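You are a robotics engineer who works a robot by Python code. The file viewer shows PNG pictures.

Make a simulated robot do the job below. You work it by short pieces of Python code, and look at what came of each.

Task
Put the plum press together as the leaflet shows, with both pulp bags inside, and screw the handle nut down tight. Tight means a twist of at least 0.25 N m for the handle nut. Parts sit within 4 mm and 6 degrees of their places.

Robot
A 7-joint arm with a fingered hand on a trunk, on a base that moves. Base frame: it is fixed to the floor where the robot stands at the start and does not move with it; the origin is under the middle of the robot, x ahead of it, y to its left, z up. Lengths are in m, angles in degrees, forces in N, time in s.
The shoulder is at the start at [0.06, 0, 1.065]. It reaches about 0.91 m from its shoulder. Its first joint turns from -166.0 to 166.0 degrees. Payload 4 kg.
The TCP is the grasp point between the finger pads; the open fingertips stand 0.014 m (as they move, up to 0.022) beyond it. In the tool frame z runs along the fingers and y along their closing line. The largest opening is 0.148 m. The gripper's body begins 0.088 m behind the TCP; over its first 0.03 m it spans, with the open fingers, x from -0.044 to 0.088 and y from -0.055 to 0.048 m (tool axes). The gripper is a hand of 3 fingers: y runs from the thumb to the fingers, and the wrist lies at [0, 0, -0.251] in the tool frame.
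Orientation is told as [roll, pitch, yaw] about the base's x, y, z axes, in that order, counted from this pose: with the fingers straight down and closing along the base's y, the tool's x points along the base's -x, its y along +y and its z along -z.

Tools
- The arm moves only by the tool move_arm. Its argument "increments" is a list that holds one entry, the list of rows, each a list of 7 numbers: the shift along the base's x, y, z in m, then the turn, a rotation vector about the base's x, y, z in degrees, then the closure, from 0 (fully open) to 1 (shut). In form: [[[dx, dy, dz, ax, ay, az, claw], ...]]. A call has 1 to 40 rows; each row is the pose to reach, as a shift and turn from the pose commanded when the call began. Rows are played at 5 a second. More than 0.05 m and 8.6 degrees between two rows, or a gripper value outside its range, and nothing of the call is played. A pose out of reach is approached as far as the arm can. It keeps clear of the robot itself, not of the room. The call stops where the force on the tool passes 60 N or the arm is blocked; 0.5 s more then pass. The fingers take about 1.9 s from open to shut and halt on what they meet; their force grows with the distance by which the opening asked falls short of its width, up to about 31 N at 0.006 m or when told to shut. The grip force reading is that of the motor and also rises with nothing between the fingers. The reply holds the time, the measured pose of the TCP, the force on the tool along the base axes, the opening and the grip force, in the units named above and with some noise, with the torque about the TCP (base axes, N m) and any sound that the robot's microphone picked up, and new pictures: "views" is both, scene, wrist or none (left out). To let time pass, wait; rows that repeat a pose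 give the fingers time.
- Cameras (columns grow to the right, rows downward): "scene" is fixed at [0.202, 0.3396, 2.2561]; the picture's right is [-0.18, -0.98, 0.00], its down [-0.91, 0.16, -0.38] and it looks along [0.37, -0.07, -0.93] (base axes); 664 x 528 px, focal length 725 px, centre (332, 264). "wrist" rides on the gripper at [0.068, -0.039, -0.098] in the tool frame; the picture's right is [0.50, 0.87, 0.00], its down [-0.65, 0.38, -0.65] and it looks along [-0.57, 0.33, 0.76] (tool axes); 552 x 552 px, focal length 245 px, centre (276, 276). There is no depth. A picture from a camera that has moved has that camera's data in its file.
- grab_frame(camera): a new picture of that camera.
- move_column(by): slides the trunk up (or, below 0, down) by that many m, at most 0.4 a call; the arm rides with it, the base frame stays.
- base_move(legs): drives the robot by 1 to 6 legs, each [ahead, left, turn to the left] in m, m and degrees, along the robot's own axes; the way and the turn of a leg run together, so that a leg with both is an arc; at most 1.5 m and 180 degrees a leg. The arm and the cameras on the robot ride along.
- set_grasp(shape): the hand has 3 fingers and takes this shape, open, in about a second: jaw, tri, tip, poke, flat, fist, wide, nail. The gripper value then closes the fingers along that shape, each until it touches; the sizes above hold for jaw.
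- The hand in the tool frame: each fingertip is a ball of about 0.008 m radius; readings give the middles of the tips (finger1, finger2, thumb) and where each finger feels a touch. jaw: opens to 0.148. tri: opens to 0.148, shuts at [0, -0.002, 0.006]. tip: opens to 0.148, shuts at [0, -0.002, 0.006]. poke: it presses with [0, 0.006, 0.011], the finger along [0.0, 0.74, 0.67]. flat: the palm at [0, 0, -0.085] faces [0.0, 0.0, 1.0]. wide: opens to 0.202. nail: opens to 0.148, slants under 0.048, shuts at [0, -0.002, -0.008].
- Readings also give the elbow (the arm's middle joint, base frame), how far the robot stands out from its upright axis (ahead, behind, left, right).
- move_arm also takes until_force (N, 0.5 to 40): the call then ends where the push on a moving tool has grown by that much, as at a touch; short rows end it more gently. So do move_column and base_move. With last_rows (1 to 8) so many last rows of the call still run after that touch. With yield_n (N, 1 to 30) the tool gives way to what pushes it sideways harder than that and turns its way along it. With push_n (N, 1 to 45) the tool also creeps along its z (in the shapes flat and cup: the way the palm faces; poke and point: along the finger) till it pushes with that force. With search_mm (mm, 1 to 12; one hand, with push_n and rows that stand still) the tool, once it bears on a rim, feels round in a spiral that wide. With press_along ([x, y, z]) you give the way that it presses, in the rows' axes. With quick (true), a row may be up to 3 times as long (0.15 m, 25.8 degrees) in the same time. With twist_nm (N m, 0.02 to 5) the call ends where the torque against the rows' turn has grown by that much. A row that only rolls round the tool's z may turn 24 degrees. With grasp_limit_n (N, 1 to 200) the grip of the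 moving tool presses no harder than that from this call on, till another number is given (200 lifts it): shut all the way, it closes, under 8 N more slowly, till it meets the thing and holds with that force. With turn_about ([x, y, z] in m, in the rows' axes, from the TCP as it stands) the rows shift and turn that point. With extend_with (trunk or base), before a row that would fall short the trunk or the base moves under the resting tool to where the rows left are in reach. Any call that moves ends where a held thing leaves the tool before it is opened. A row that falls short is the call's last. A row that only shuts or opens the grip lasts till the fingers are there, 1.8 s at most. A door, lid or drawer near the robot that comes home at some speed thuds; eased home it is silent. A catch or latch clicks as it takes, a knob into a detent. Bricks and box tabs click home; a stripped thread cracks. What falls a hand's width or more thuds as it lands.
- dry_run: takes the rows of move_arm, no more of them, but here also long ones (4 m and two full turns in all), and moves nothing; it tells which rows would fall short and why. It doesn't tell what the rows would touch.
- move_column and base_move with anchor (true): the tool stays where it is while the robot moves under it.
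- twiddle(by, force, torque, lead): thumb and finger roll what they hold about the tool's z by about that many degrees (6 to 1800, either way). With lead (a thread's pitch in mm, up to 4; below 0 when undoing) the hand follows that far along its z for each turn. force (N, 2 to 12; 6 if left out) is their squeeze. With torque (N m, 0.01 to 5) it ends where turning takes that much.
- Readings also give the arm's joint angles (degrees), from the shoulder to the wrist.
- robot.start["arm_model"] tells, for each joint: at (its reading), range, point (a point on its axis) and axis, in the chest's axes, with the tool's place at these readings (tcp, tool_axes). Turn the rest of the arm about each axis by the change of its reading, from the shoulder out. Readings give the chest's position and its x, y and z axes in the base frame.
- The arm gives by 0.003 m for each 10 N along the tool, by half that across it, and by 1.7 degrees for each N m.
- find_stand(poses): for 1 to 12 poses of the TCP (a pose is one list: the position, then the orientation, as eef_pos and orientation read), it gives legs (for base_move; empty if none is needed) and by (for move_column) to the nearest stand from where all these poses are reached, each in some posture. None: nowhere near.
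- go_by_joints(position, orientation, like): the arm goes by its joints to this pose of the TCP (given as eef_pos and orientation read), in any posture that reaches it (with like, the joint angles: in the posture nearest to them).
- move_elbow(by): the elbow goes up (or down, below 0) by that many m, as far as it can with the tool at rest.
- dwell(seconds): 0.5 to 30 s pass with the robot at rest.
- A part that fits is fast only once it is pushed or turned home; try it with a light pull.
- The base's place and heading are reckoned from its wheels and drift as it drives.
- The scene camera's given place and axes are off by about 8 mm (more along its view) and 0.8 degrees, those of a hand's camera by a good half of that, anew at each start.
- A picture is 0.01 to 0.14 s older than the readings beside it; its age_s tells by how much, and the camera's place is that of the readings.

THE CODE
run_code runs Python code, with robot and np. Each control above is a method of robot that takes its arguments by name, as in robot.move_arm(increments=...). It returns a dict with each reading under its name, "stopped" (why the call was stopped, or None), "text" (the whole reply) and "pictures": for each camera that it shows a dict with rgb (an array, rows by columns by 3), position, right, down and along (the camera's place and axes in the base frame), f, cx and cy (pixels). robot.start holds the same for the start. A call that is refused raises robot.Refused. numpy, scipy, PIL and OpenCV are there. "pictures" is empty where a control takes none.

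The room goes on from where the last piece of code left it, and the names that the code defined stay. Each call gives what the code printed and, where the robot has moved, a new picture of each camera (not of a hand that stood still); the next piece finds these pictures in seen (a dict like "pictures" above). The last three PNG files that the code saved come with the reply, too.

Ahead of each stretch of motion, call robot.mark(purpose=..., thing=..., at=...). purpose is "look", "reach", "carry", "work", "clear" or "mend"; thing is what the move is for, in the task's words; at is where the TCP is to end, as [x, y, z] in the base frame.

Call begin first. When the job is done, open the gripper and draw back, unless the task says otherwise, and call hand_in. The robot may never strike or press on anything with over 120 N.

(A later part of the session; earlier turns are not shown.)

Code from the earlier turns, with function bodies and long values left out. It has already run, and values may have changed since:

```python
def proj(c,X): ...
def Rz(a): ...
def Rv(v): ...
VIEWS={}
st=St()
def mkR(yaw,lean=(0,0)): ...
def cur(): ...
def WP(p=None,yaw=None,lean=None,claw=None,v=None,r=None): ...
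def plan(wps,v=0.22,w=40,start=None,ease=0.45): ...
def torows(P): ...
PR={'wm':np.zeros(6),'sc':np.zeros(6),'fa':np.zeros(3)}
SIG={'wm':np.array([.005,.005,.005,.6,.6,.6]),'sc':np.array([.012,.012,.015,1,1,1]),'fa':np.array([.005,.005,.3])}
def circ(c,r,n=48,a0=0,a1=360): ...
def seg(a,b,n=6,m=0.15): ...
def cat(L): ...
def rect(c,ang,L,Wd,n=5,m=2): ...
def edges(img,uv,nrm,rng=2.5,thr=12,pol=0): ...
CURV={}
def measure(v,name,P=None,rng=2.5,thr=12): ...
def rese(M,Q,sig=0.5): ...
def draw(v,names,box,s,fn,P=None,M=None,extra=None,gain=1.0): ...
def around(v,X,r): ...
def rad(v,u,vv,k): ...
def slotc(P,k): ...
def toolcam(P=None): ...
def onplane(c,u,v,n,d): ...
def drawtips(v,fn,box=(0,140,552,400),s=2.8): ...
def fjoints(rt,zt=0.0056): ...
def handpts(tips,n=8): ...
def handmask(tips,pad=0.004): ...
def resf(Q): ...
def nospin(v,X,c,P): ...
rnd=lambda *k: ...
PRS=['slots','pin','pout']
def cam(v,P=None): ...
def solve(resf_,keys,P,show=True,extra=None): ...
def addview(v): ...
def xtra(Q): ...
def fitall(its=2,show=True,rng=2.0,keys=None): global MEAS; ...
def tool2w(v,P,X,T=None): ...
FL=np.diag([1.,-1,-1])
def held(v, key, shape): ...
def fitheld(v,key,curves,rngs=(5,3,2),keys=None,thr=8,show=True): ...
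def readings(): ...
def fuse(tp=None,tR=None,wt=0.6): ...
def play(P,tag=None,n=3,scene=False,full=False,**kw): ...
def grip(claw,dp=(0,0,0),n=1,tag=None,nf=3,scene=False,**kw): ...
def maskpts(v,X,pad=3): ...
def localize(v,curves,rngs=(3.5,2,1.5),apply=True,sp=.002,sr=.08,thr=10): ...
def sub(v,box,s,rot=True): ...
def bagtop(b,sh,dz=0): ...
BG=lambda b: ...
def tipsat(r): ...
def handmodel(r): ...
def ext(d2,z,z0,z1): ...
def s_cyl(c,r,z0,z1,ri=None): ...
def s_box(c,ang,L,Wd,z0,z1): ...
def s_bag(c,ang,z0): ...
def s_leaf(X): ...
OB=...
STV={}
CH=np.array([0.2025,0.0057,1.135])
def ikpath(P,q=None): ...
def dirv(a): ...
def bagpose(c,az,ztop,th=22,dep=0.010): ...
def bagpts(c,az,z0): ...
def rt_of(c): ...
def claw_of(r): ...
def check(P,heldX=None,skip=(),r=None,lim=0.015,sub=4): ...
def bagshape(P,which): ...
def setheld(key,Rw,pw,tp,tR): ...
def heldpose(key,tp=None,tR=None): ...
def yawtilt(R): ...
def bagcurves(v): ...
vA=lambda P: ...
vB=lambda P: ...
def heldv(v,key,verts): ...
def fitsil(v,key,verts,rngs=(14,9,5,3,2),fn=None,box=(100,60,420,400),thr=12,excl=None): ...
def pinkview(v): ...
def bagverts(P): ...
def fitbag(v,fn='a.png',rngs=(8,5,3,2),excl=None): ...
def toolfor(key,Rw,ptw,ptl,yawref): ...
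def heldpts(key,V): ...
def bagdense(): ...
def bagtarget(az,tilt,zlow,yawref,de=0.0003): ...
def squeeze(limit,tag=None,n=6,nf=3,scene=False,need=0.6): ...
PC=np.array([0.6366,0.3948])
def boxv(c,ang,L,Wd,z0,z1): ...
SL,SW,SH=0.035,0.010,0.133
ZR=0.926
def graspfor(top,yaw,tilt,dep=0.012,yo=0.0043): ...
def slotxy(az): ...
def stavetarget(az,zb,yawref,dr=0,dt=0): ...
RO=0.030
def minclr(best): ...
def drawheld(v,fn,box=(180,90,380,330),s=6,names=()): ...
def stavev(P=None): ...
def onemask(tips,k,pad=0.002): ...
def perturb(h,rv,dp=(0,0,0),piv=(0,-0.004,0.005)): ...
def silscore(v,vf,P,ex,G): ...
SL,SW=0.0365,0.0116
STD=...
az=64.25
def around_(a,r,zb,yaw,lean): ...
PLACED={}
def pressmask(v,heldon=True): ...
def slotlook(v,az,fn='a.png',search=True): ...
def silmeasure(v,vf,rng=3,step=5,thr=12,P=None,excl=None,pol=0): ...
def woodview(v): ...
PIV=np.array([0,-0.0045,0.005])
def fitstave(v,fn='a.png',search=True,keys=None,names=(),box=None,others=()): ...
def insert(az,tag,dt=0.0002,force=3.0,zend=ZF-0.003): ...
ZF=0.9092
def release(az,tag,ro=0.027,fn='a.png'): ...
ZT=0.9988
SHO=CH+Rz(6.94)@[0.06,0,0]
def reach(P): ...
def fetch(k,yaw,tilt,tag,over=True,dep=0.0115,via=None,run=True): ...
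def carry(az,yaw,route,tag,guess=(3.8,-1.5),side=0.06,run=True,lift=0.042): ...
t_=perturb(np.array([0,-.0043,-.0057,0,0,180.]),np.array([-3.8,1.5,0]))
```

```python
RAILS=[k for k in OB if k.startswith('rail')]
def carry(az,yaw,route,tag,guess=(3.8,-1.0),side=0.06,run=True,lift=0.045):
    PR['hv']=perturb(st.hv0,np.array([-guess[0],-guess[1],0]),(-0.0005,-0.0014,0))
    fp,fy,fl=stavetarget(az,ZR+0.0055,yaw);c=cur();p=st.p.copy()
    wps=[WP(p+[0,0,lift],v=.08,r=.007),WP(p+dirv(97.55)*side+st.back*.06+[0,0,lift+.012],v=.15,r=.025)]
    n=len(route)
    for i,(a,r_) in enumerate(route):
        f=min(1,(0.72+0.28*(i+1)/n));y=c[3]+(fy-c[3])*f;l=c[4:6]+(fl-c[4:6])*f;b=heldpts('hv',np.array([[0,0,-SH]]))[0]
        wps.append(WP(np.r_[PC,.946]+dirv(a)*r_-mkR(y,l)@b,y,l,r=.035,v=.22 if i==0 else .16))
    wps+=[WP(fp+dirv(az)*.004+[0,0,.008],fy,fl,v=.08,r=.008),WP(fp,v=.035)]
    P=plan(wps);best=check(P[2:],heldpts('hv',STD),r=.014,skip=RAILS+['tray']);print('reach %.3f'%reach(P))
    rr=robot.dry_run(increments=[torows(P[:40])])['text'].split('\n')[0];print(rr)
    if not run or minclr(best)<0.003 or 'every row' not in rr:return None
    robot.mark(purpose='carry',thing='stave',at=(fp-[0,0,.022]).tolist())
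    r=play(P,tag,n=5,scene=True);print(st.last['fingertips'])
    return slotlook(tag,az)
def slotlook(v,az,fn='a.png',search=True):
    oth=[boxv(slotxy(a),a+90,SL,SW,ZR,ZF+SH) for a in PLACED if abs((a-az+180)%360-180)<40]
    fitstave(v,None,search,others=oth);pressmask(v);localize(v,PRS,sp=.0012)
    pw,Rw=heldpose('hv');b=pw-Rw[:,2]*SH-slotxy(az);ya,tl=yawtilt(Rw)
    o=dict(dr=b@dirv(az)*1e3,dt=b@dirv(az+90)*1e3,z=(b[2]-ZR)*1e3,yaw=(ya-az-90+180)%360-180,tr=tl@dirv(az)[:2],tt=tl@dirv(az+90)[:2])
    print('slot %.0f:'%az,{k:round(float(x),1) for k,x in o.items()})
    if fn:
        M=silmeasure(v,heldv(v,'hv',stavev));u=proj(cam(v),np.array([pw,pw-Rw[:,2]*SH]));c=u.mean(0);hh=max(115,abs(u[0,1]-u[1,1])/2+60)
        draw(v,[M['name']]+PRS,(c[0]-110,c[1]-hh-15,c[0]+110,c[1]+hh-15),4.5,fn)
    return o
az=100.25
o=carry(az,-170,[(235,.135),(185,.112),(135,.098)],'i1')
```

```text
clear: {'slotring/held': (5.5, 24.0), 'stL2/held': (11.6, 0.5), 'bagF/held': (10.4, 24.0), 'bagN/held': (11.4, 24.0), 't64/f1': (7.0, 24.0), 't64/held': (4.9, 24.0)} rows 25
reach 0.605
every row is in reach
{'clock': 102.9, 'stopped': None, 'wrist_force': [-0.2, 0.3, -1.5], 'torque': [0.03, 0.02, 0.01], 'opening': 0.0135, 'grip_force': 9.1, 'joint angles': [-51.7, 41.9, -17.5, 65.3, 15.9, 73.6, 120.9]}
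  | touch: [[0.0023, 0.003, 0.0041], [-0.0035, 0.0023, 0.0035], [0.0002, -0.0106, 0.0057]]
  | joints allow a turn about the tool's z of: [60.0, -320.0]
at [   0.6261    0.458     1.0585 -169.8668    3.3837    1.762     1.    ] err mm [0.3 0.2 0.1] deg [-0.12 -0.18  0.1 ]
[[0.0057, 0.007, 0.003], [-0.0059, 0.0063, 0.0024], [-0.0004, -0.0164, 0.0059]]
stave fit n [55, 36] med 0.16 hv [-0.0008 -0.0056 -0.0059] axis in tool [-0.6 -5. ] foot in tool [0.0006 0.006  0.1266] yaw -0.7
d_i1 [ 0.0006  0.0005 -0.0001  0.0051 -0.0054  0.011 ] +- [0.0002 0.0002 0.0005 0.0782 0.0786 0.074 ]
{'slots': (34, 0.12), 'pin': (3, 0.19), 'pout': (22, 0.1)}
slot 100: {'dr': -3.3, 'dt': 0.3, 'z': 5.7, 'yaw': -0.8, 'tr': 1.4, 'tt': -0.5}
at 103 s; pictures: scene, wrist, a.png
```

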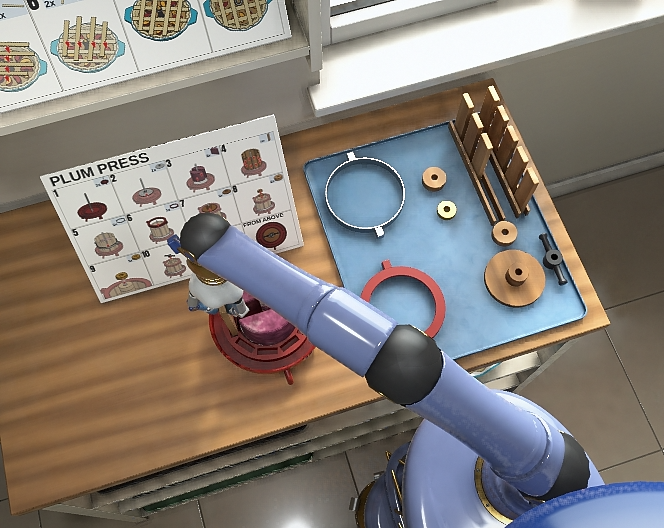

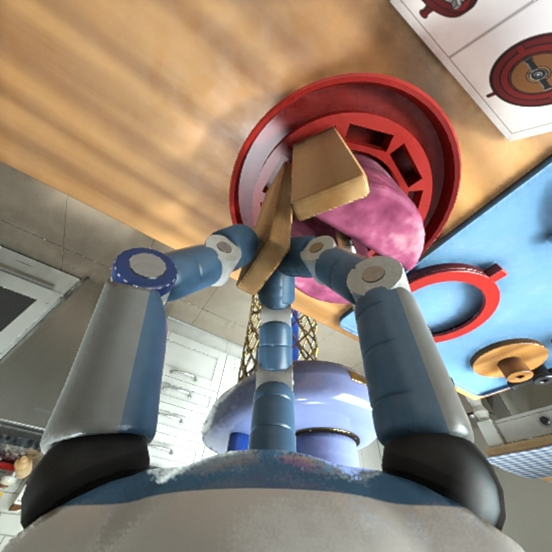

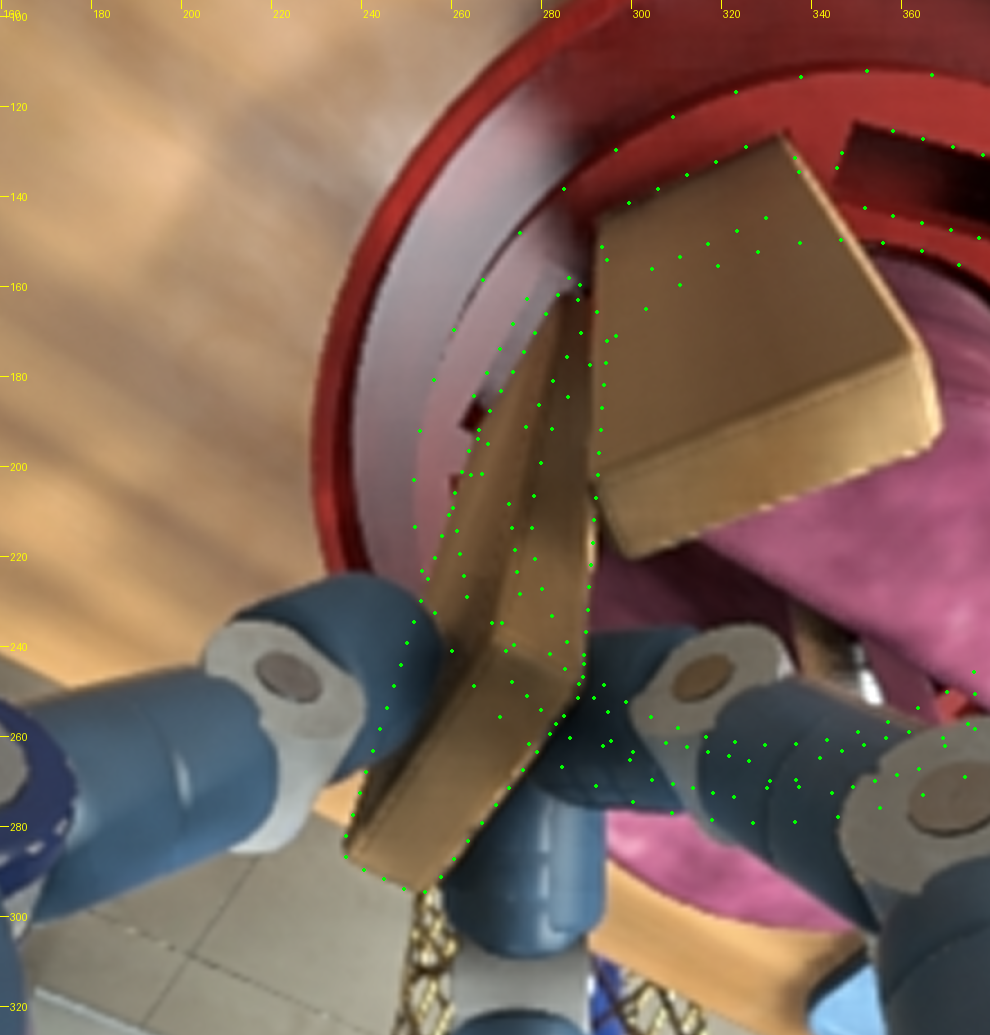

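```python
def insert(az,tag,dt=0.0,dr=0.0,force=3.0,zend=None):
    zend=zend or ZF-0.004
    yr=cur()[3];pw,Rw=heldpose('hv');z=(pw-Rw[:,2]*SH)[2]
    f1,fy,fl=stavetarget(az,max(min(z,ZR+0.0035),ZR+0.002),yr,dt=dt,dr=dr);f2,_,_=stavetarget(az,zend,yr,dt=dt,dr=dr)
    P=plan([WP(f1,fy,fl,v=.012,r=0),WP(f2,v=.013)],ease=.2,w=8)
    r=play(P,tag,n=2,until_force=force)
    pw,Rw=heldpose('hv');z=(pw-Rw[:,2]*SH)[2];print('foot z %.4f'%z,st.last['fingertips']);return bool(r['stopped']) and abs(z-ZF)<0.003
ok=insert(az,'j1',dr=0.0002)
if ok:release(az,'r1')
else:o=slotlook('j1',az,search=False)
```

```text
{'clock': 105.9, 'stopped': "stopped in row 12: the force on the tool changed by as much as was asked; the commanded pose now lies on the row's line, as far along as the tool got", 'wrist_force': [0.4, -0.5, 0.5], 'torque': [-0.02, 0.01, 0.01], 'opening': 0.0136, 'grip_force': 9.6, 'joint angles': [-51.5, 41.5, -16.7, 70.2, 16.8, 67.9, 118.5]}
  | touch: [[0.0031, 0.0027, 0.0044], [-0.0043, 0.0026, 0.0034], [0.0, -0.0101, 0.006]]
  | joints allow a turn about the tool's z of: [60.0, -330.0]
  | stopped in row 12: the force on the tool changed by as much as was asked; the commanded pose now lies on the row's line, as far along as the tool got
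at [   0.6255    0.4582    1.0358 -168.6222    4.9695    1.569     1.    ] err mm [-0.4 -0.7  3.9] deg [0.39 0.17 0.03]
foot z 0.9092 [[0.0069, 0.0061, 0.003], [-0.0059, 0.0063, 0.0024], [-0.0004, -0.0164, 0.0059]]
{'clock': 107.3, 'stopped': None, 'wrist_force': [0.2, 0.2, -0.7], 'torque': [0.01, 0.0, 0.0], 'opening': 0.0374, 'grip_force': 0.0, 'joint angles': [-51.5, 41.5, -16.7, 70.3, 16.8, 67.8, 118.5]}
  | mean force: [0.09, 0.07, 0.66]
  | joints allow a turn about the tool's z of: [60.0, -330.0]
tips [[0.0224, 0.0129, 0.0063], [-0.0222, 0.0129, 0.0058], [0.0, -0.0271, 0.0057]]
at [   0.6255    0.4582    1.0357 -168.6282    4.9605    1.5738    0.7432]
d_r1 [-0.0004  0.0005 -0.0003  0.0055  0.0061 -0.0165] +- [0.0002 0.0003 0.0005 0.0783 0.0789 0.0723]
{'slots': (32, 0.11), 'pin': (5, 0.09), 'pout': (19, 0.07)}
stands: tilt out -0.1 along 0.6 yaw 0.5 med 0.32
at 107 s; pictures: scene, wrist, a.png
```

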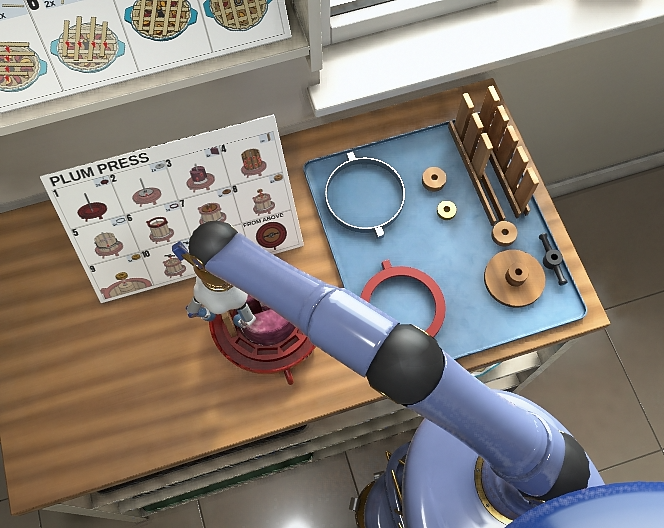

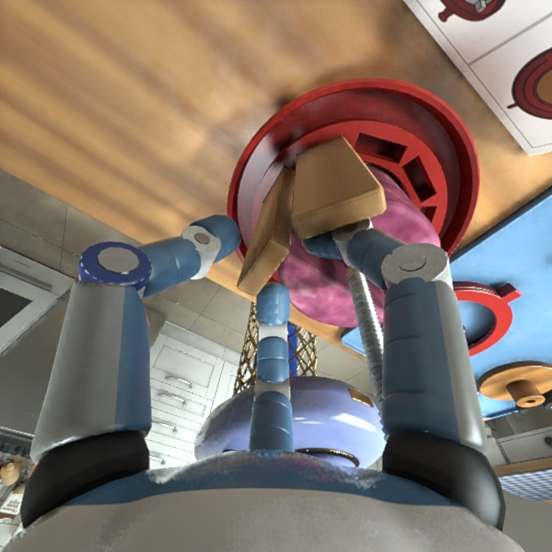

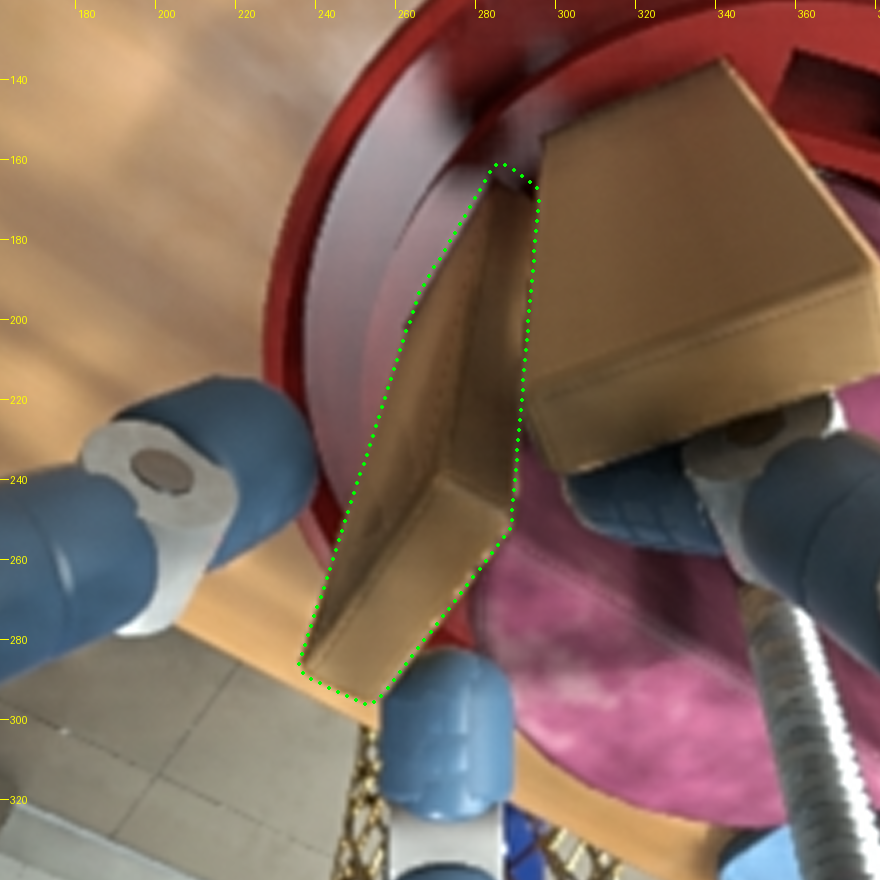

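```python
az=136.25
r=fetch('L2',-172.45,3,'g2')
if r and r['grip_force']>6: o=carry(az,-134,[(232,.135),(180,.108)],'i2',guess=(4.4,-0.8))
```

```text
clear: {'stR1/f2': (13.3, 22.0), 'stL2/f1': (8.4, 20.0), 'stL3/f1': (6.9, 22.0), 'stR3/f1': (14.3, 22.0), 't64/f1': (-1.8, 0.0), 't100/f1': (4.8, 0.0)} rows 23
reach 0.633
every row is in reach
{'clock': 112.5, 'stopped': None, 'wrist_force': [-0.2, 0.2, 0.2], 'torque': [-0.02, 0.02, 0.02], 'opening': 0.0426, 'grip_force': 0.0, 'joint angles': [7.8, 57.5, -21.6, 48.9, 20.1, 73.5, 64.5]}
  | joints allow a turn about the tool's z of: [120.0, -260.0]
at [   0.8881   -0.0869    0.9932 -172.3776    0.4779   -3.0723    0.7027] err mm [ 0.4 -0.1  0.1] deg [ 0.07  0.08 -0.1 ]
{'clock': 114.6, 'stopped': None, 'wrist_force': [-0.7, -0.4, -0.5], 'torque': [0.0, 0.03, -0.03], 'opening': 0.0142, 'grip_force': 9.1, 'joint angles': [7.8, 57.5, -21.6, 49.0, 20.1, 73.5, 64.5]}
  | mean force: [0.02, 0.09, 0.06]
  | touch: [[0.0052, 0.0018, 0.0036], [-0.0055, 0.0022, 0.0039], [-0.0001, -0.0105, 0.0057]]
  | joints allow a turn about the tool's z of: [120.0, -260.0]
tips [[0.0062, 0.0073, 0.0043], [-0.007, 0.0072, 0.0034], [-0.0009, -0.0165, 0.0057]]
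at [   0.8882   -0.0869    0.9931 -172.3531    0.5269   -3.0992    1.    ]
clear: {'slotring/held': (5.5, 23.0), 'stL3/held': (11.0, 0.0), 'bagN/held': (8.2, 23.0), 't100/f1': (7.5, 23.0), 't100/held': (4.9, 23.0)} rows 24
reach 0.638
every row is in reach
{'clock': 120.3, 'stopped': None, 'wrist_force': [-0.5, 0.3, -0.8], 'torque': [-0.03, 0.01, 0.0], 'opening': 0.0147, 'grip_force': 9.0, 'joint angles': [-47.1, 33.0, -5.6, 79.3, 7.9, 65.7, 90.0]}
  | touch: [[0.0041, 0.0031, 0.0037], [-0.0046, 0.0023, 0.0044], [0.0, -0.0109, 0.0051]]
  | joints allow a turn about the tool's z of: [110.0, -300.0]
at [   0.5908    0.4392    1.0584 -133.6466    4.5782    1.5733    1.    ] err mm [0.1 0.1 0. ] deg [-0.01 -0.05 -0.09]
[[0.0062, 0.0073, 0.0043], [-0.007, 0.0072, 0.0034], [0.0003, -0.0175, 0.0058]]
stave fit n [58, 38] med 0.17 hv [-0.0013 -0.0053 -0.0061] axis in tool [ 1.3 -4.2] foot in tool [-0.0044  0.0044  0.1265] yaw -0.5
d_i2 [-0.0005 -0.      0.      0.0021  0.0063 -0.0018] +- [0.0003 0.0002 0.0008 0.079  0.0785 0.0798]
{'pout': (17, 0.11)}
slot 136: {'dr': -0.5, 'dt': -0.6, 'z': 5.8, 'yaw': -0.4, 'tr': -0.1, 'tt': 0.9}
at 120 s; pictures: scene, wrist, a.png
```

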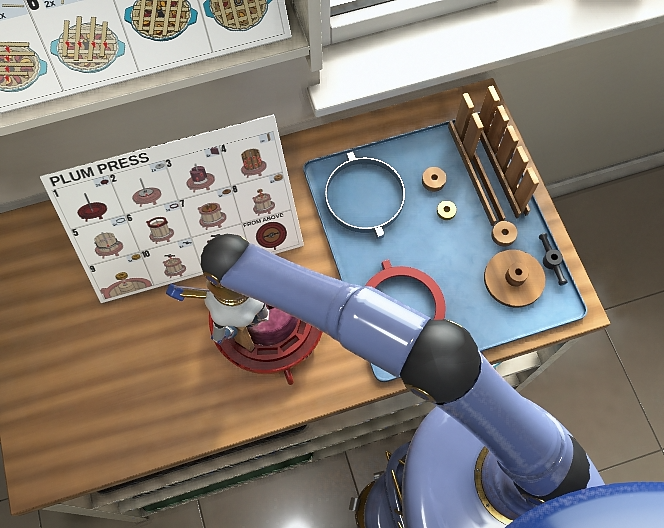

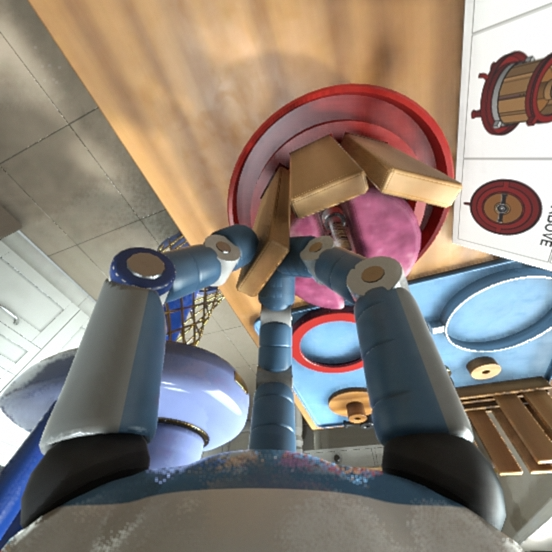

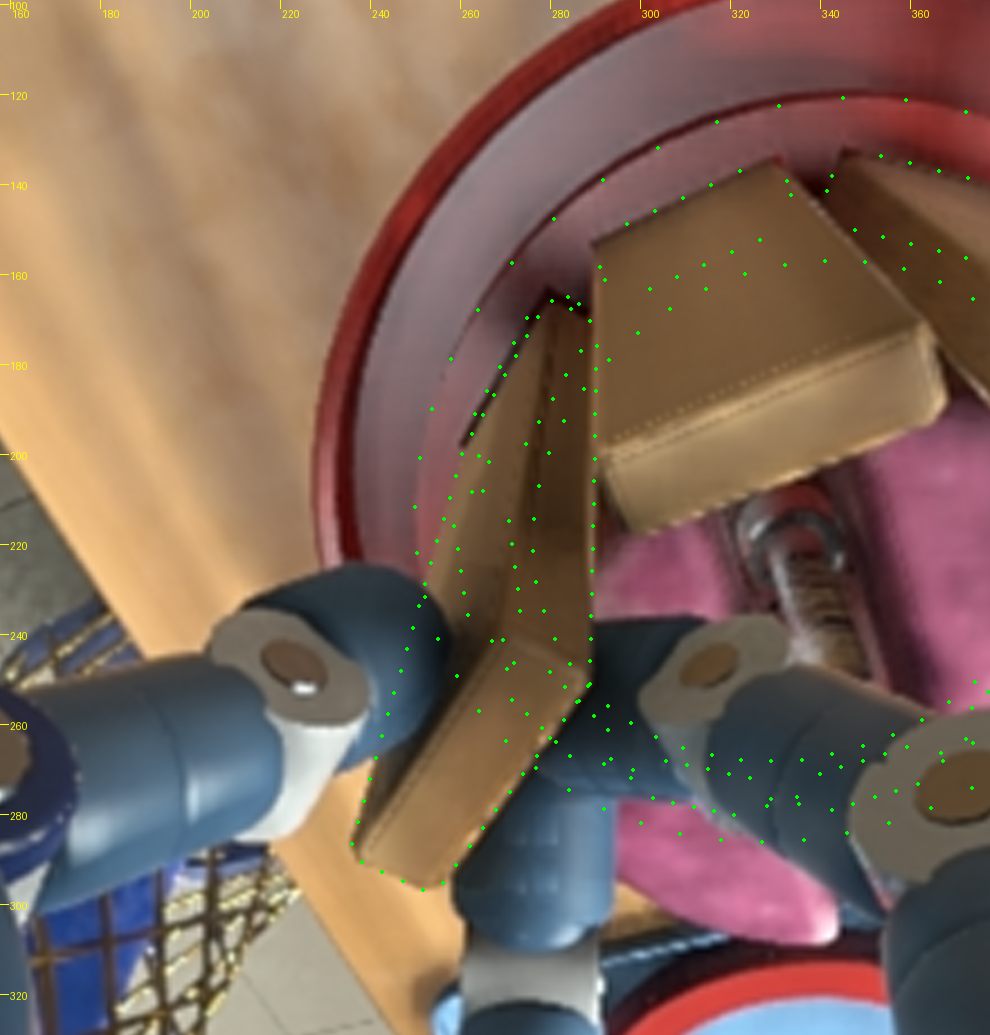

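```python
PR['prim']=np.array([0.110,0.928]);PR['prim2']=np.array([0.106,0.928])
CURV['rim']=dict(f=lambda P:circ([*P['press'][:2],P['prim'][1]],P['prim'][0],72),vis=nospin)
CURV['rim2']=dict(f=lambda P:circ([*P['press'][:2],P['prim2'][1]],P['prim2'][0],72),vis=nospin,pol=1)
for g_ in(8,4,2):
    M=[measure(v,'rim',rng=g_,thr=25) for v in('w9','w10','w11','w13','w18','w24','i0','r0','i1')]
    solve(lambda Q:rese(M,Q,max(.5,g_/3)),['prim'],PR,show=g_==2)
print([round(float(np.median(np.abs(rese([m],PR,1)))),2) for m in M])
draw('i2',['rim'],(200,60,480,300),4,'b.png')
ok=insert(az,'j2',dr=0.0001)
if ok:release(az,'r2')
else:o=slotlook('j2',az,search=False)
```

```text
prim [0.1096 0.9238] +- [0.     0.0001]
[0.33, 0.4, 0.23, 0.37, 0.31, 0.19, 0.16, 0.19, 0.43]
{'clock': 123.3, 'stopped': "stopped in row 12: the force on the tool changed by as much as was asked; the commanded pose now lies on the row's line, as far along as the tool got", 'wrist_force': [-0.3, -1.0, 1.5], 'torque': [0.0, 0.0, 0.01], 'opening': 0.0148, 'grip_force': 8.4, 'joint angles': [-47.1, 35.0, -5.4, 80.1, 8.0, 63.7, 89.6]}
  | touch: [[0.0037, 0.0034, 0.0041], [-0.0048, 0.0034, 0.004], [-0.0002, -0.011, 0.0054]]
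  | joints allow a turn about the tool's z of: [110.0, -300.0]
  | stopped in row 12: the force on the tool changed by as much as was asked; the commanded pose now lies on the row's line, as far along as the tool got
at [   0.5908    0.4408    1.0356 -133.4006    3.8601    2.0197    1.    ] err mm [ 0.2 -0.1  3.8] deg [-0.13  0.03 -0.13]
foot z 0.9090 [[0.0065, 0.0055, 0.0029], [-0.0069, 0.0055, 0.0027], [0.0003, -0.0175, 0.0058]]
{'clock': 124.7, 'stopped': None, 'wrist_force': [-0.6, 0.3, -0.7], 'torque': [0.0, 0.01, 0.01], 'opening': 0.0374, 'grip_force': 0.0, 'joint angles': [-47.1, 35.1, -5.4, 80.1, 8.0, 63.6, 89.6]}
  | mean force: [-0.32, 0.04, 0.71]
  | joints allow a turn about the tool's z of: [110.0, -300.0]
tips [[0.0216, 0.0136, 0.0052], [-0.0222, 0.0145, 0.006], [0.0003, -0.0268, 0.0054]]
at [   0.5909    0.4408    1.0355 -133.4011    3.8508    2.0107    0.7432]
d_r2 [-0.0003  0.      0.      0.0022  0.004  -0.0009] +- [0.0003 0.0002 0.0007 0.0788 0.0791 0.0798]
{'pin': (1, 0.05), 'pout': (16, 0.12)}
stands: tilt out -0.4 along 1.3 yaw 0.0 med 0.35
at 125 s; pictures: scene, wrist, b.png, a.png
```

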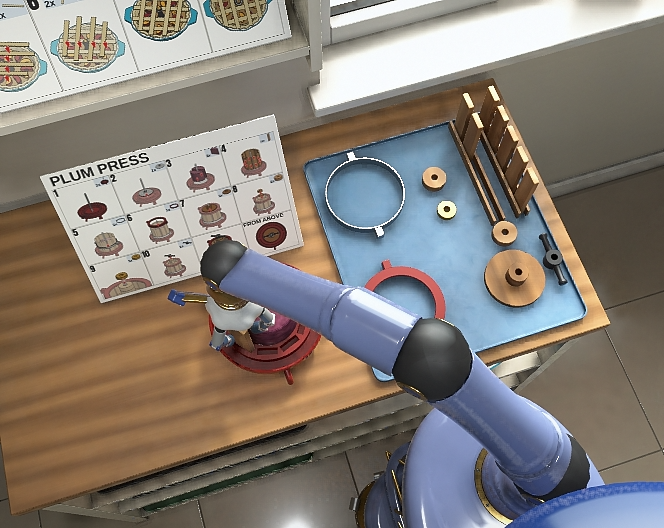

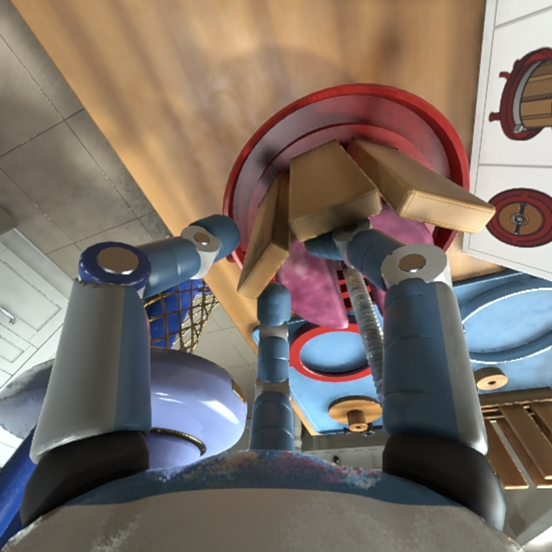

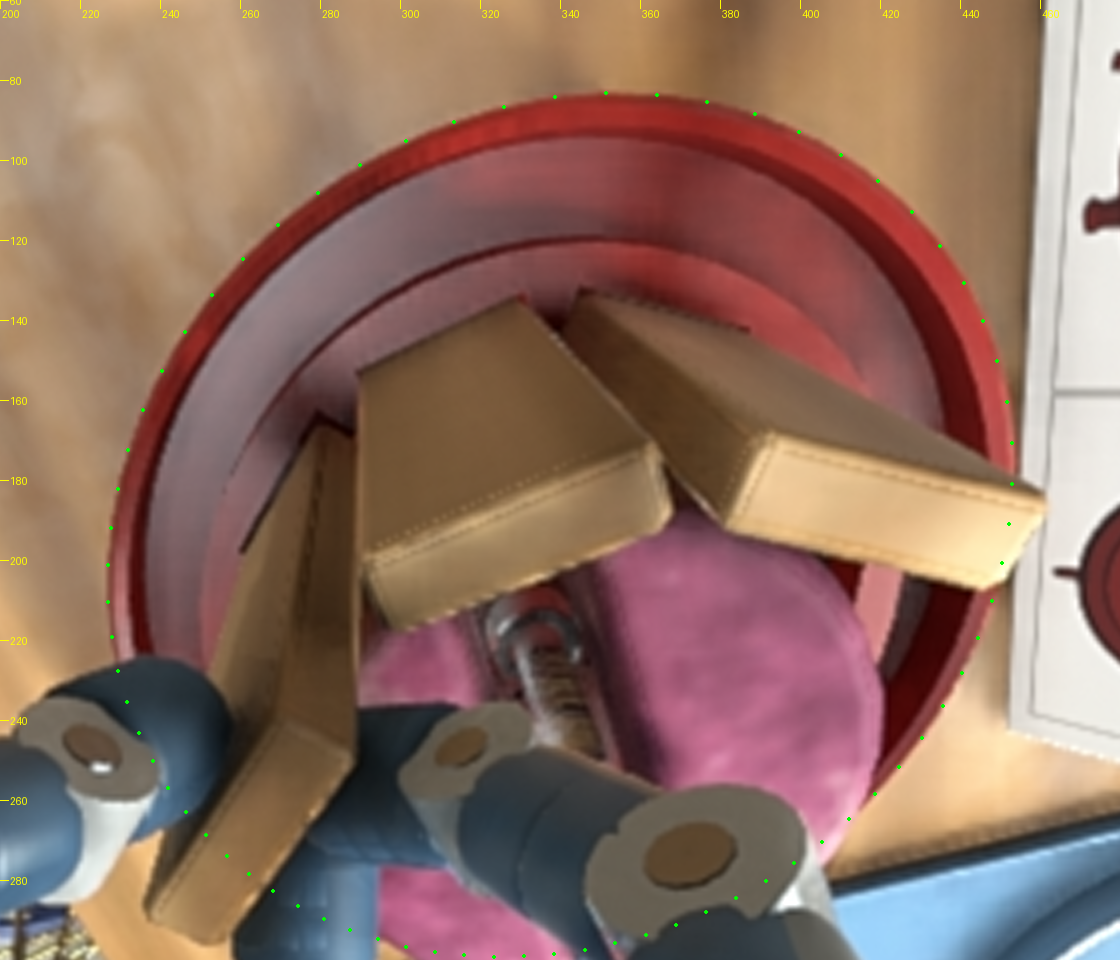

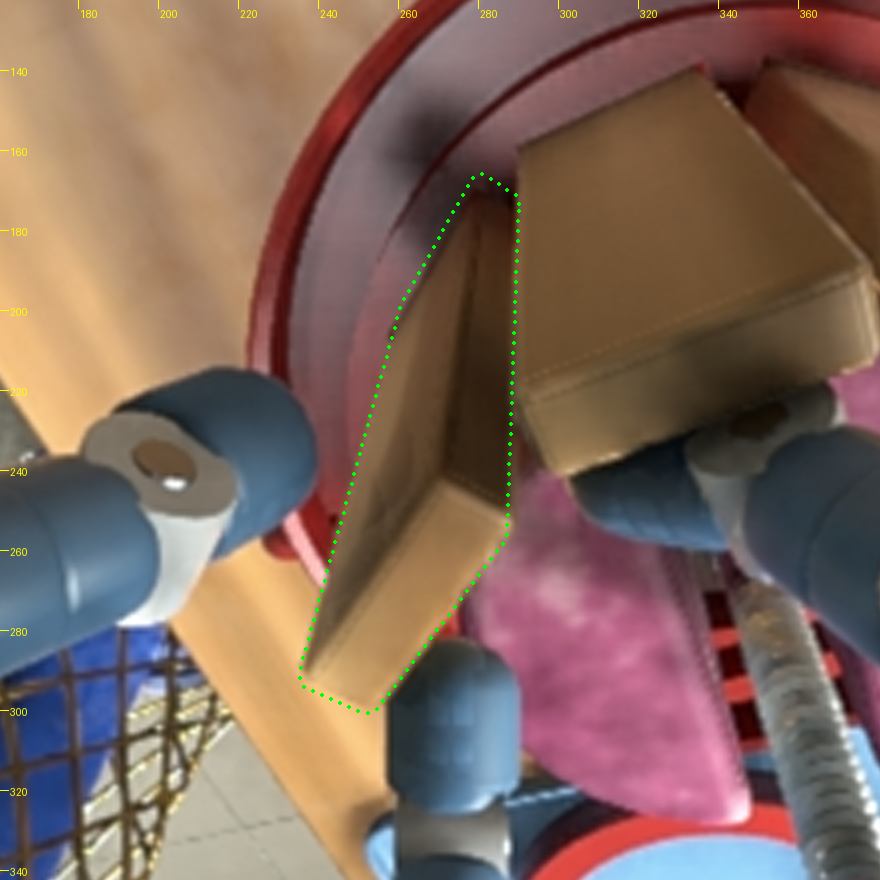

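```python
PRS=['slots','pin','pout','rim']
az=172.25
p=st.p
via=[WP(np.r_[PC,1.085]+dirv(175)*.115,-140,r=.04),WP(np.r_[PC,1.085]+dirv(240)*.15,-148,r=.06)]
r=fetch('L3',-172.45,12,'g3',via=via)
if r and r['grip_force']>6: o=carry(az,-98,[(250,.17),(208,.115)],'i3',guess=(4.4,-0.8))
```

```text
clear: {'stR2/f2': (11.7, 23.0), 'stL3/f1': (7.8, 21.5), 'stL4/f1': (7.0, 23.0), 't64/f1': (10.7, 0.0), 't100/f1': (-2.0, 0.0), 't136/f2': (4.6, 0.0)} rows 24
reach 0.638
every row is in reach
{'clock': 130.1, 'stopped': None, 'wrist_force': [-0.5, 0.1, 0.0], 'torque': [0.0, 0.01, -0.01], 'opening': 0.0419, 'grip_force': 0.1, 'joint angles': [8.6, 60.3, -20.9, 44.0, 23.5, 67.3, 64.6]}
  | joints allow a turn about the tool's z of: [110.0, -250.0]
at [   0.9356   -0.0805    0.9928 -172.375     1.5151  -11.8259    0.7027] err mm [ 0.4 -0.  -0.2] deg [ 0.08 -0.06  0.07]
{'clock': 132.2, 'stopped': None, 'wrist_force': [-0.1, -0.4, -0.2], 'torque': [0.02, 0.02, -0.01], 'opening': 0.0138, 'grip_force': 8.2, 'joint angles': [8.6, 60.3, -20.8, 44.0, 23.5, 67.2, 64.6]}
  | mean force: [0.0, 0.02, 0.01]
  | touch: [[0.0067, 0.0016, 0.0044], [-0.0073, 0.0014, 0.0043], [-0.0001, -0.0106, 0.0052]]
  | joints allow a turn about the tool's z of: [110.0, -250.0]
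tips [[0.0069, 0.0081, 0.0038], [-0.0081, 0.0079, 0.0032], [0.0002, -0.0149, 0.0068]]
at [   0.9357   -0.0804    0.9928 -172.3446    1.5102  -11.8099    1.    ]
clear: {'slotring/held': (5.5, 23.0), 'rim/held': (14.8, 18.5), 'stL4/held': (11.6, 0.0), 'bagN/held': (6.9, 23.0), 't136/f1': (8.9, 23.0), 't136/held': (4.9, 23.0)} rows 24
reach 0.646
every row is in reach
{'clock': 137.8, 'stopped': None, 'wrist_force': [0.2, -0.2, -0.3], 'torque': [0.0, 0.02, -0.02], 'opening': 0.0129, 'grip_force': 9.5, 'joint angles': [-37.2, 23.6, 2.7, 95.4, 11.1, 55.1, 47.9]}
  | touch: [[0.0077, 0.0012, 0.0047], [-0.0091, 0.0, 0.0054], [0.0007, -0.011, 0.0064]]
  | joints allow a turn about the tool's z of: [160.0, -270.0]
at [  0.5732   0.4034   1.0582 -97.2128  11.6667   2.9642   1.    ] err mm [-0.1  0.5 -0.2] deg [ 0.07 -0.    0.08]
[[0.0083, 0.006, 0.0039], [-0.009, 0.0063, 0.0038], [0.0, -0.0168, 0.0072]]
stave fit n [58, 39] med 0.16 hv [ 0.0012 -0.0057 -0.0059] axis in tool [10.3 -3.4] foot in tool [-0.0228  0.0023  0.1246] yaw -1.3
d_i3 [-0.0003 -0.0002 -0.0005 -0.0104 -0.0032  0.008 ] +- [0.0002 0.0003 0.0004 0.0768 0.0775 0.079 ]
{'slots': (4, 0.4), 'pout': (14, 0.18), 'rim': (35, 0.06)}
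slot 172: {'dr': 1.8, 'dt': -1.5, 'z': 5.1, 'yaw': -0.7, 'tr': -0.9, 'tt': 0.8}
at 138 s; pictures: scene, wrist, a.png
```

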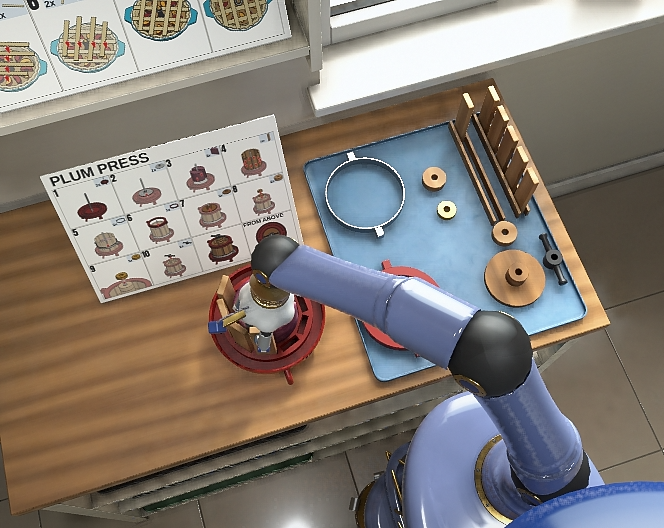

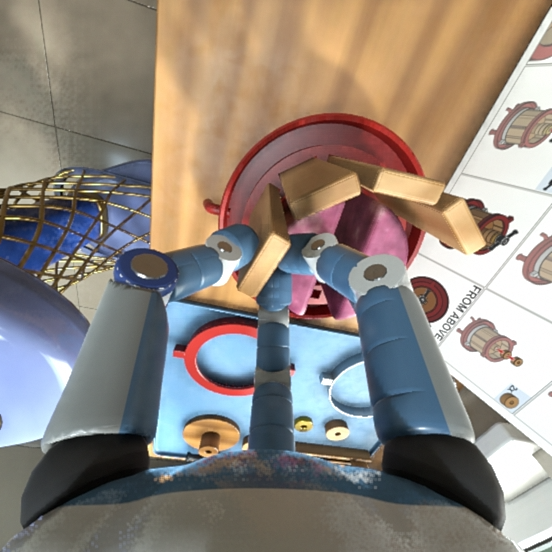

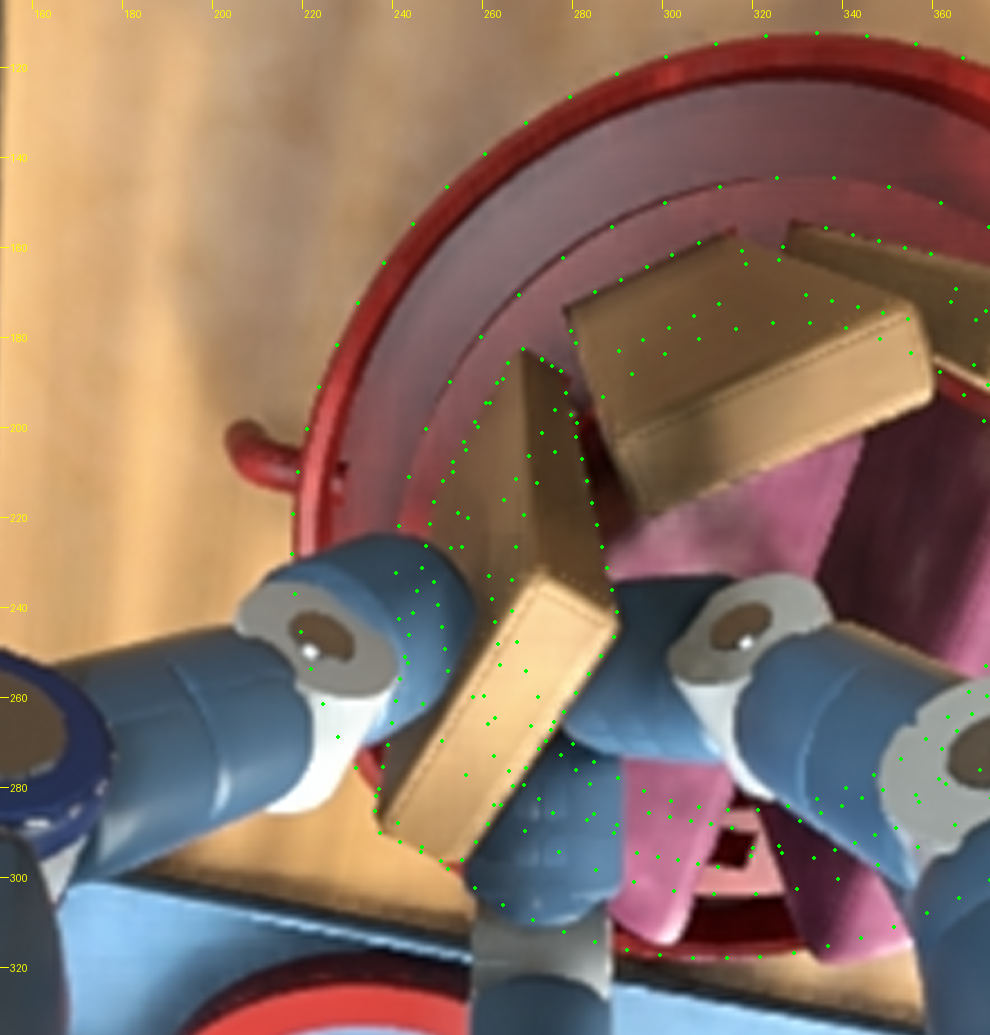

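```python
ok=insert(az,'j3',dt=0.0002)
if ok:release(az,'r3')
else:o=slotlook('j3',az,search=False)
```

```text
{'clock': 140.6, 'stopped': "stopped in row 12: the force on the tool changed by as much as was asked; the commanded pose now lies on the row's line, as far along as the tool got", 'wrist_force': [-0.2, -0.3, -1.6], 'torque': [0.01, -0.01, -0.03], 'opening': 0.0139, 'grip_force': 9.0, 'joint angles': [-37.9, 25.0, 2.6, 97.2, 10.1, 51.6, 47.9]}
  | touch: [[0.0076, 0.0006, 0.0061], [-0.0097, -0.0002, 0.0059], [0.0004, -0.0105, 0.0065]]
  | joints allow a turn about the tool's z of: [160.0, -270.0]
  | stopped in row 12: the force on the tool changed by as much as was asked; the commanded pose now lies on the row's line, as far along as the tool got
at [  0.5729   0.4031   1.0362 -96.5875  10.9775   2.2164   1.    ] err mm [ 0.3 -0.3  4.4] deg [-0.15  0.26 -0.06]
foot z 0.9096 [[0.0071, 0.006, 0.0043], [-0.009, 0.0063, 0.0038], [0.0, -0.0168, 0.0072]]
{'clock': 142.0, 'stopped': None, 'wrist_force': [0.5, -0.8, -0.7], 'torque': [-0.03, -0.03, -0.03], 'opening': 0.0372, 'grip_force': 0.0, 'joint angles': [-37.8, 24.9, 2.6, 97.4, 10.1, 51.5, 47.8]}
  | mean force: [-0.3, 0.08, 0.06]
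  | joints allow a turn about the tool's z of: [160.0, -270.0]
tips [[0.0223, 0.0134, 0.005], [-0.0231, 0.0133, 0.0064], [-0.0001, -0.0269, 0.006]]
at [  0.573    0.4031   1.0361 -96.6147  11.0285   2.184    0.7432]
d_r3 [-0.0004 -0.0005 -0.0006 -0.0187  0.005   0.0071] +- [0.0002 0.0002 0.0003 0.0763 0.0776 0.0789]
{'slots': (2, 0.38), 'pin': (1, 0.22), 'pout': (12, 0.13), 'rim': (36, 0.12)}
stands: tilt out -0.8 along -0.0 yaw -0.3 med 0.21
at 142 s; pictures: scene, wrist, a.png
```

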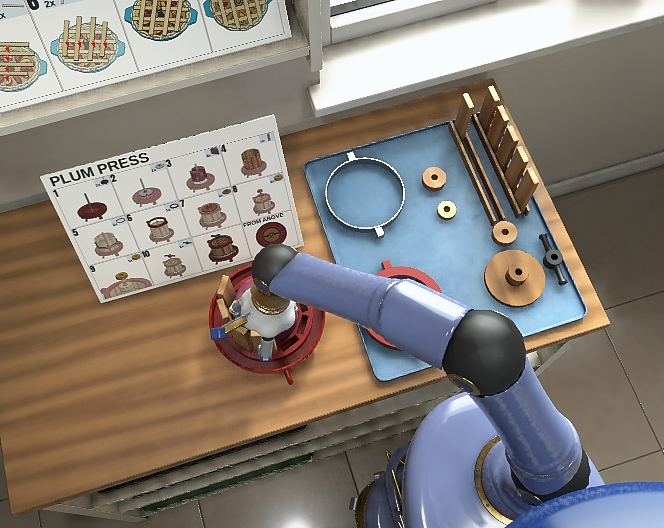

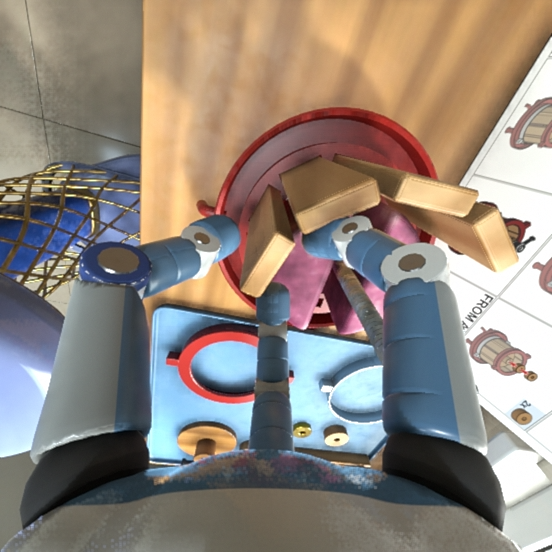

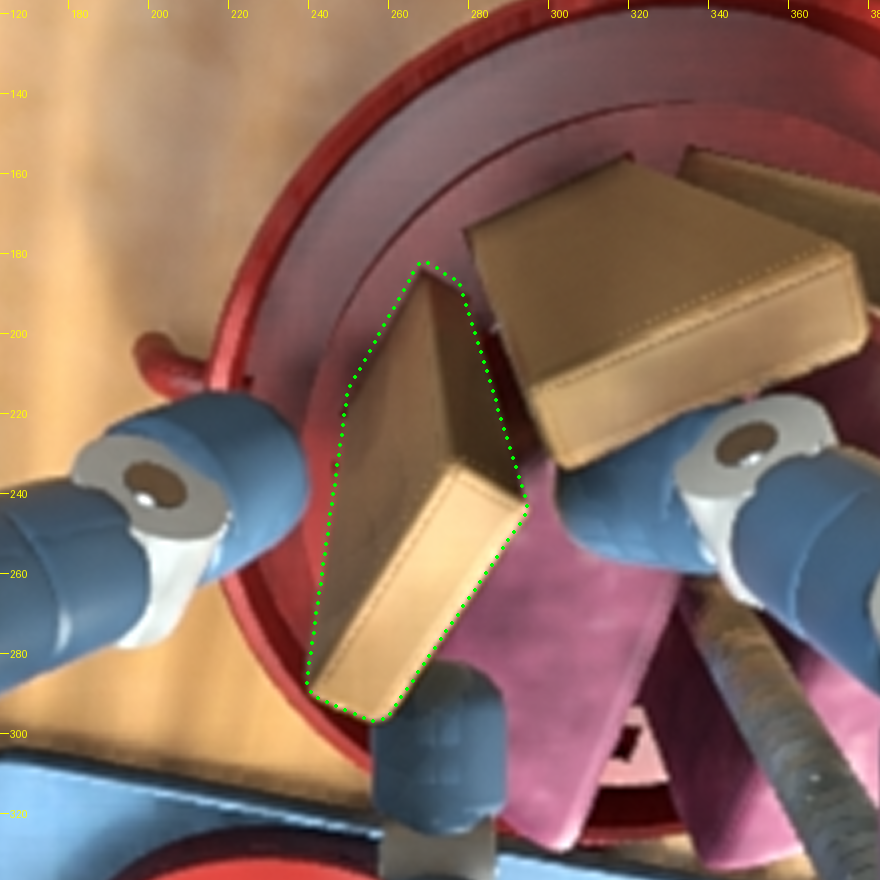

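```python
az=28.25
via=[WP(np.r_[PC,1.085]+dirv(205)*.11,-90,r=.03),WP(np.r_[PC,1.085]+dirv(262)*.19,-62,(4,1),r=.06)]
r=fetch('R0',7.55,0,'g4',via=via)
if r and r['grip_force']>6: o=carry(az,118,[(-50,.17),(-8,.1)],'i4',guess=(4.0,-1.2),side=0.09)
```

```text
clear: {'stR0/f2': (8.6, 19.0), 'stR1/f2': (6.7, 19.5), 't136/f1': (-0.3, 0.0), 't172/f1': (5.5, 0.0)} rows 22
reach 0.573
every row is in reach
{'clock': 146.7, 'stopped': None, 'wrist_force': [-0.1, -0.2, -1.2], 'torque': [-0.01, -0.02, 0.0], 'opening': 0.0435, 'grip_force': 0.1, 'joint angles': [21.7, 42.1, -3.3, 75.2, 2.9, 62.5, -116.1]}
  | joints allow a turn about the tool's z of: [320.0, -80.0]
at [ 0.7968 -0.1455  0.9934  7.5304  0.0796 -0.1858  0.7027] err mm [-0.  -0.3  0.3] deg [-0.02  0.08 -0.19]
{'clock': 148.8, 'stopped': None, 'wrist_force': [-0.1, -0.1, 0.0], 'torque': [-0.01, 0.0, -0.02], 'opening': 0.0145, 'grip_force': 9.1, 'joint angles': [21.7, 42.1, -3.3, 75.2, 2.8, 62.4, -116.1]}
  | mean force: [-0.11, 0.11, 0.12]
  | touch: [[0.0062, 0.0021, 0.0038], [-0.0046, 0.0019, 0.0044], [0.0001, -0.0109, 0.0064]]
  | joints allow a turn about the tool's z of: [320.0, -80.0]
tips [[0.0073, 0.0059, 0.0046], [-0.0059, 0.006, 0.0025], [0.0, -0.0165, 0.0059]]
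at [ 0.7968 -0.1457  0.9934  7.5121  0.0883 -0.2684  1.    ]
clear: {'slotring/held': (5.5, 25.0), 'stR1/held': (13.2, 0.25), 'bagF/held': (8.4, 25.0), 't64/f2': (7.9, 25.0), 't64/held': (4.9, 25.0)} rows 26
reach 0.608
every row is in reach
{'clock': 154.9, 'stopped': None, 'wrist_force': [-0.8, 0.3, -0.3], 'torque': [0.0, 0.02, -0.01], 'opening': 0.0139, 'grip_force': 8.7, 'joint angles': [-23.5, 44.9, 25.5, 62.0, -18.6, 72.5, -154.9]}
  | touch: [[0.0047, 0.001, 0.0043], [-0.003, 0.0011, 0.0048], [0.0003, -0.0125, 0.006]]
  | joints allow a turn about the tool's z of: [360.0, -20.0]
at [  0.6932   0.425    1.0585 118.3079   3.0373  -2.8787   1.    ] err mm [0.  0.6 0.1] deg [0.06 0.09 0.08]
[[0.0063, 0.006, 0.0035], [-0.0056, 0.0056, 0.0039], [0.0, -0.0165, 0.0059]]
stave fit n [73, 16] med 0.11 hv [ 0.0004 -0.0071 -0.0058] axis in tool [-2.  -4.4] foot in tool [0.005  0.0031 0.1268] yaw 0.4
d_i4 [-0.0005  0.0008 -0.0003  0.0057  0.03   -0.0011] +- [0.0002 0.0002 0.0003 0.0762 0.0749 0.0679]
{'slots': (48, 0.13), 'pin': (7, 0.03), 'pout': (21, 0.08), 'rim': (41, 0.12)}
slot 28: {'dr': -0.2, 'dt': -1.3, 'z': 5.4, 'yaw': 0.5, 'tr': 0.4, 'tt': 0.7}
at 155 s; pictures: scene, wrist, a.png
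```

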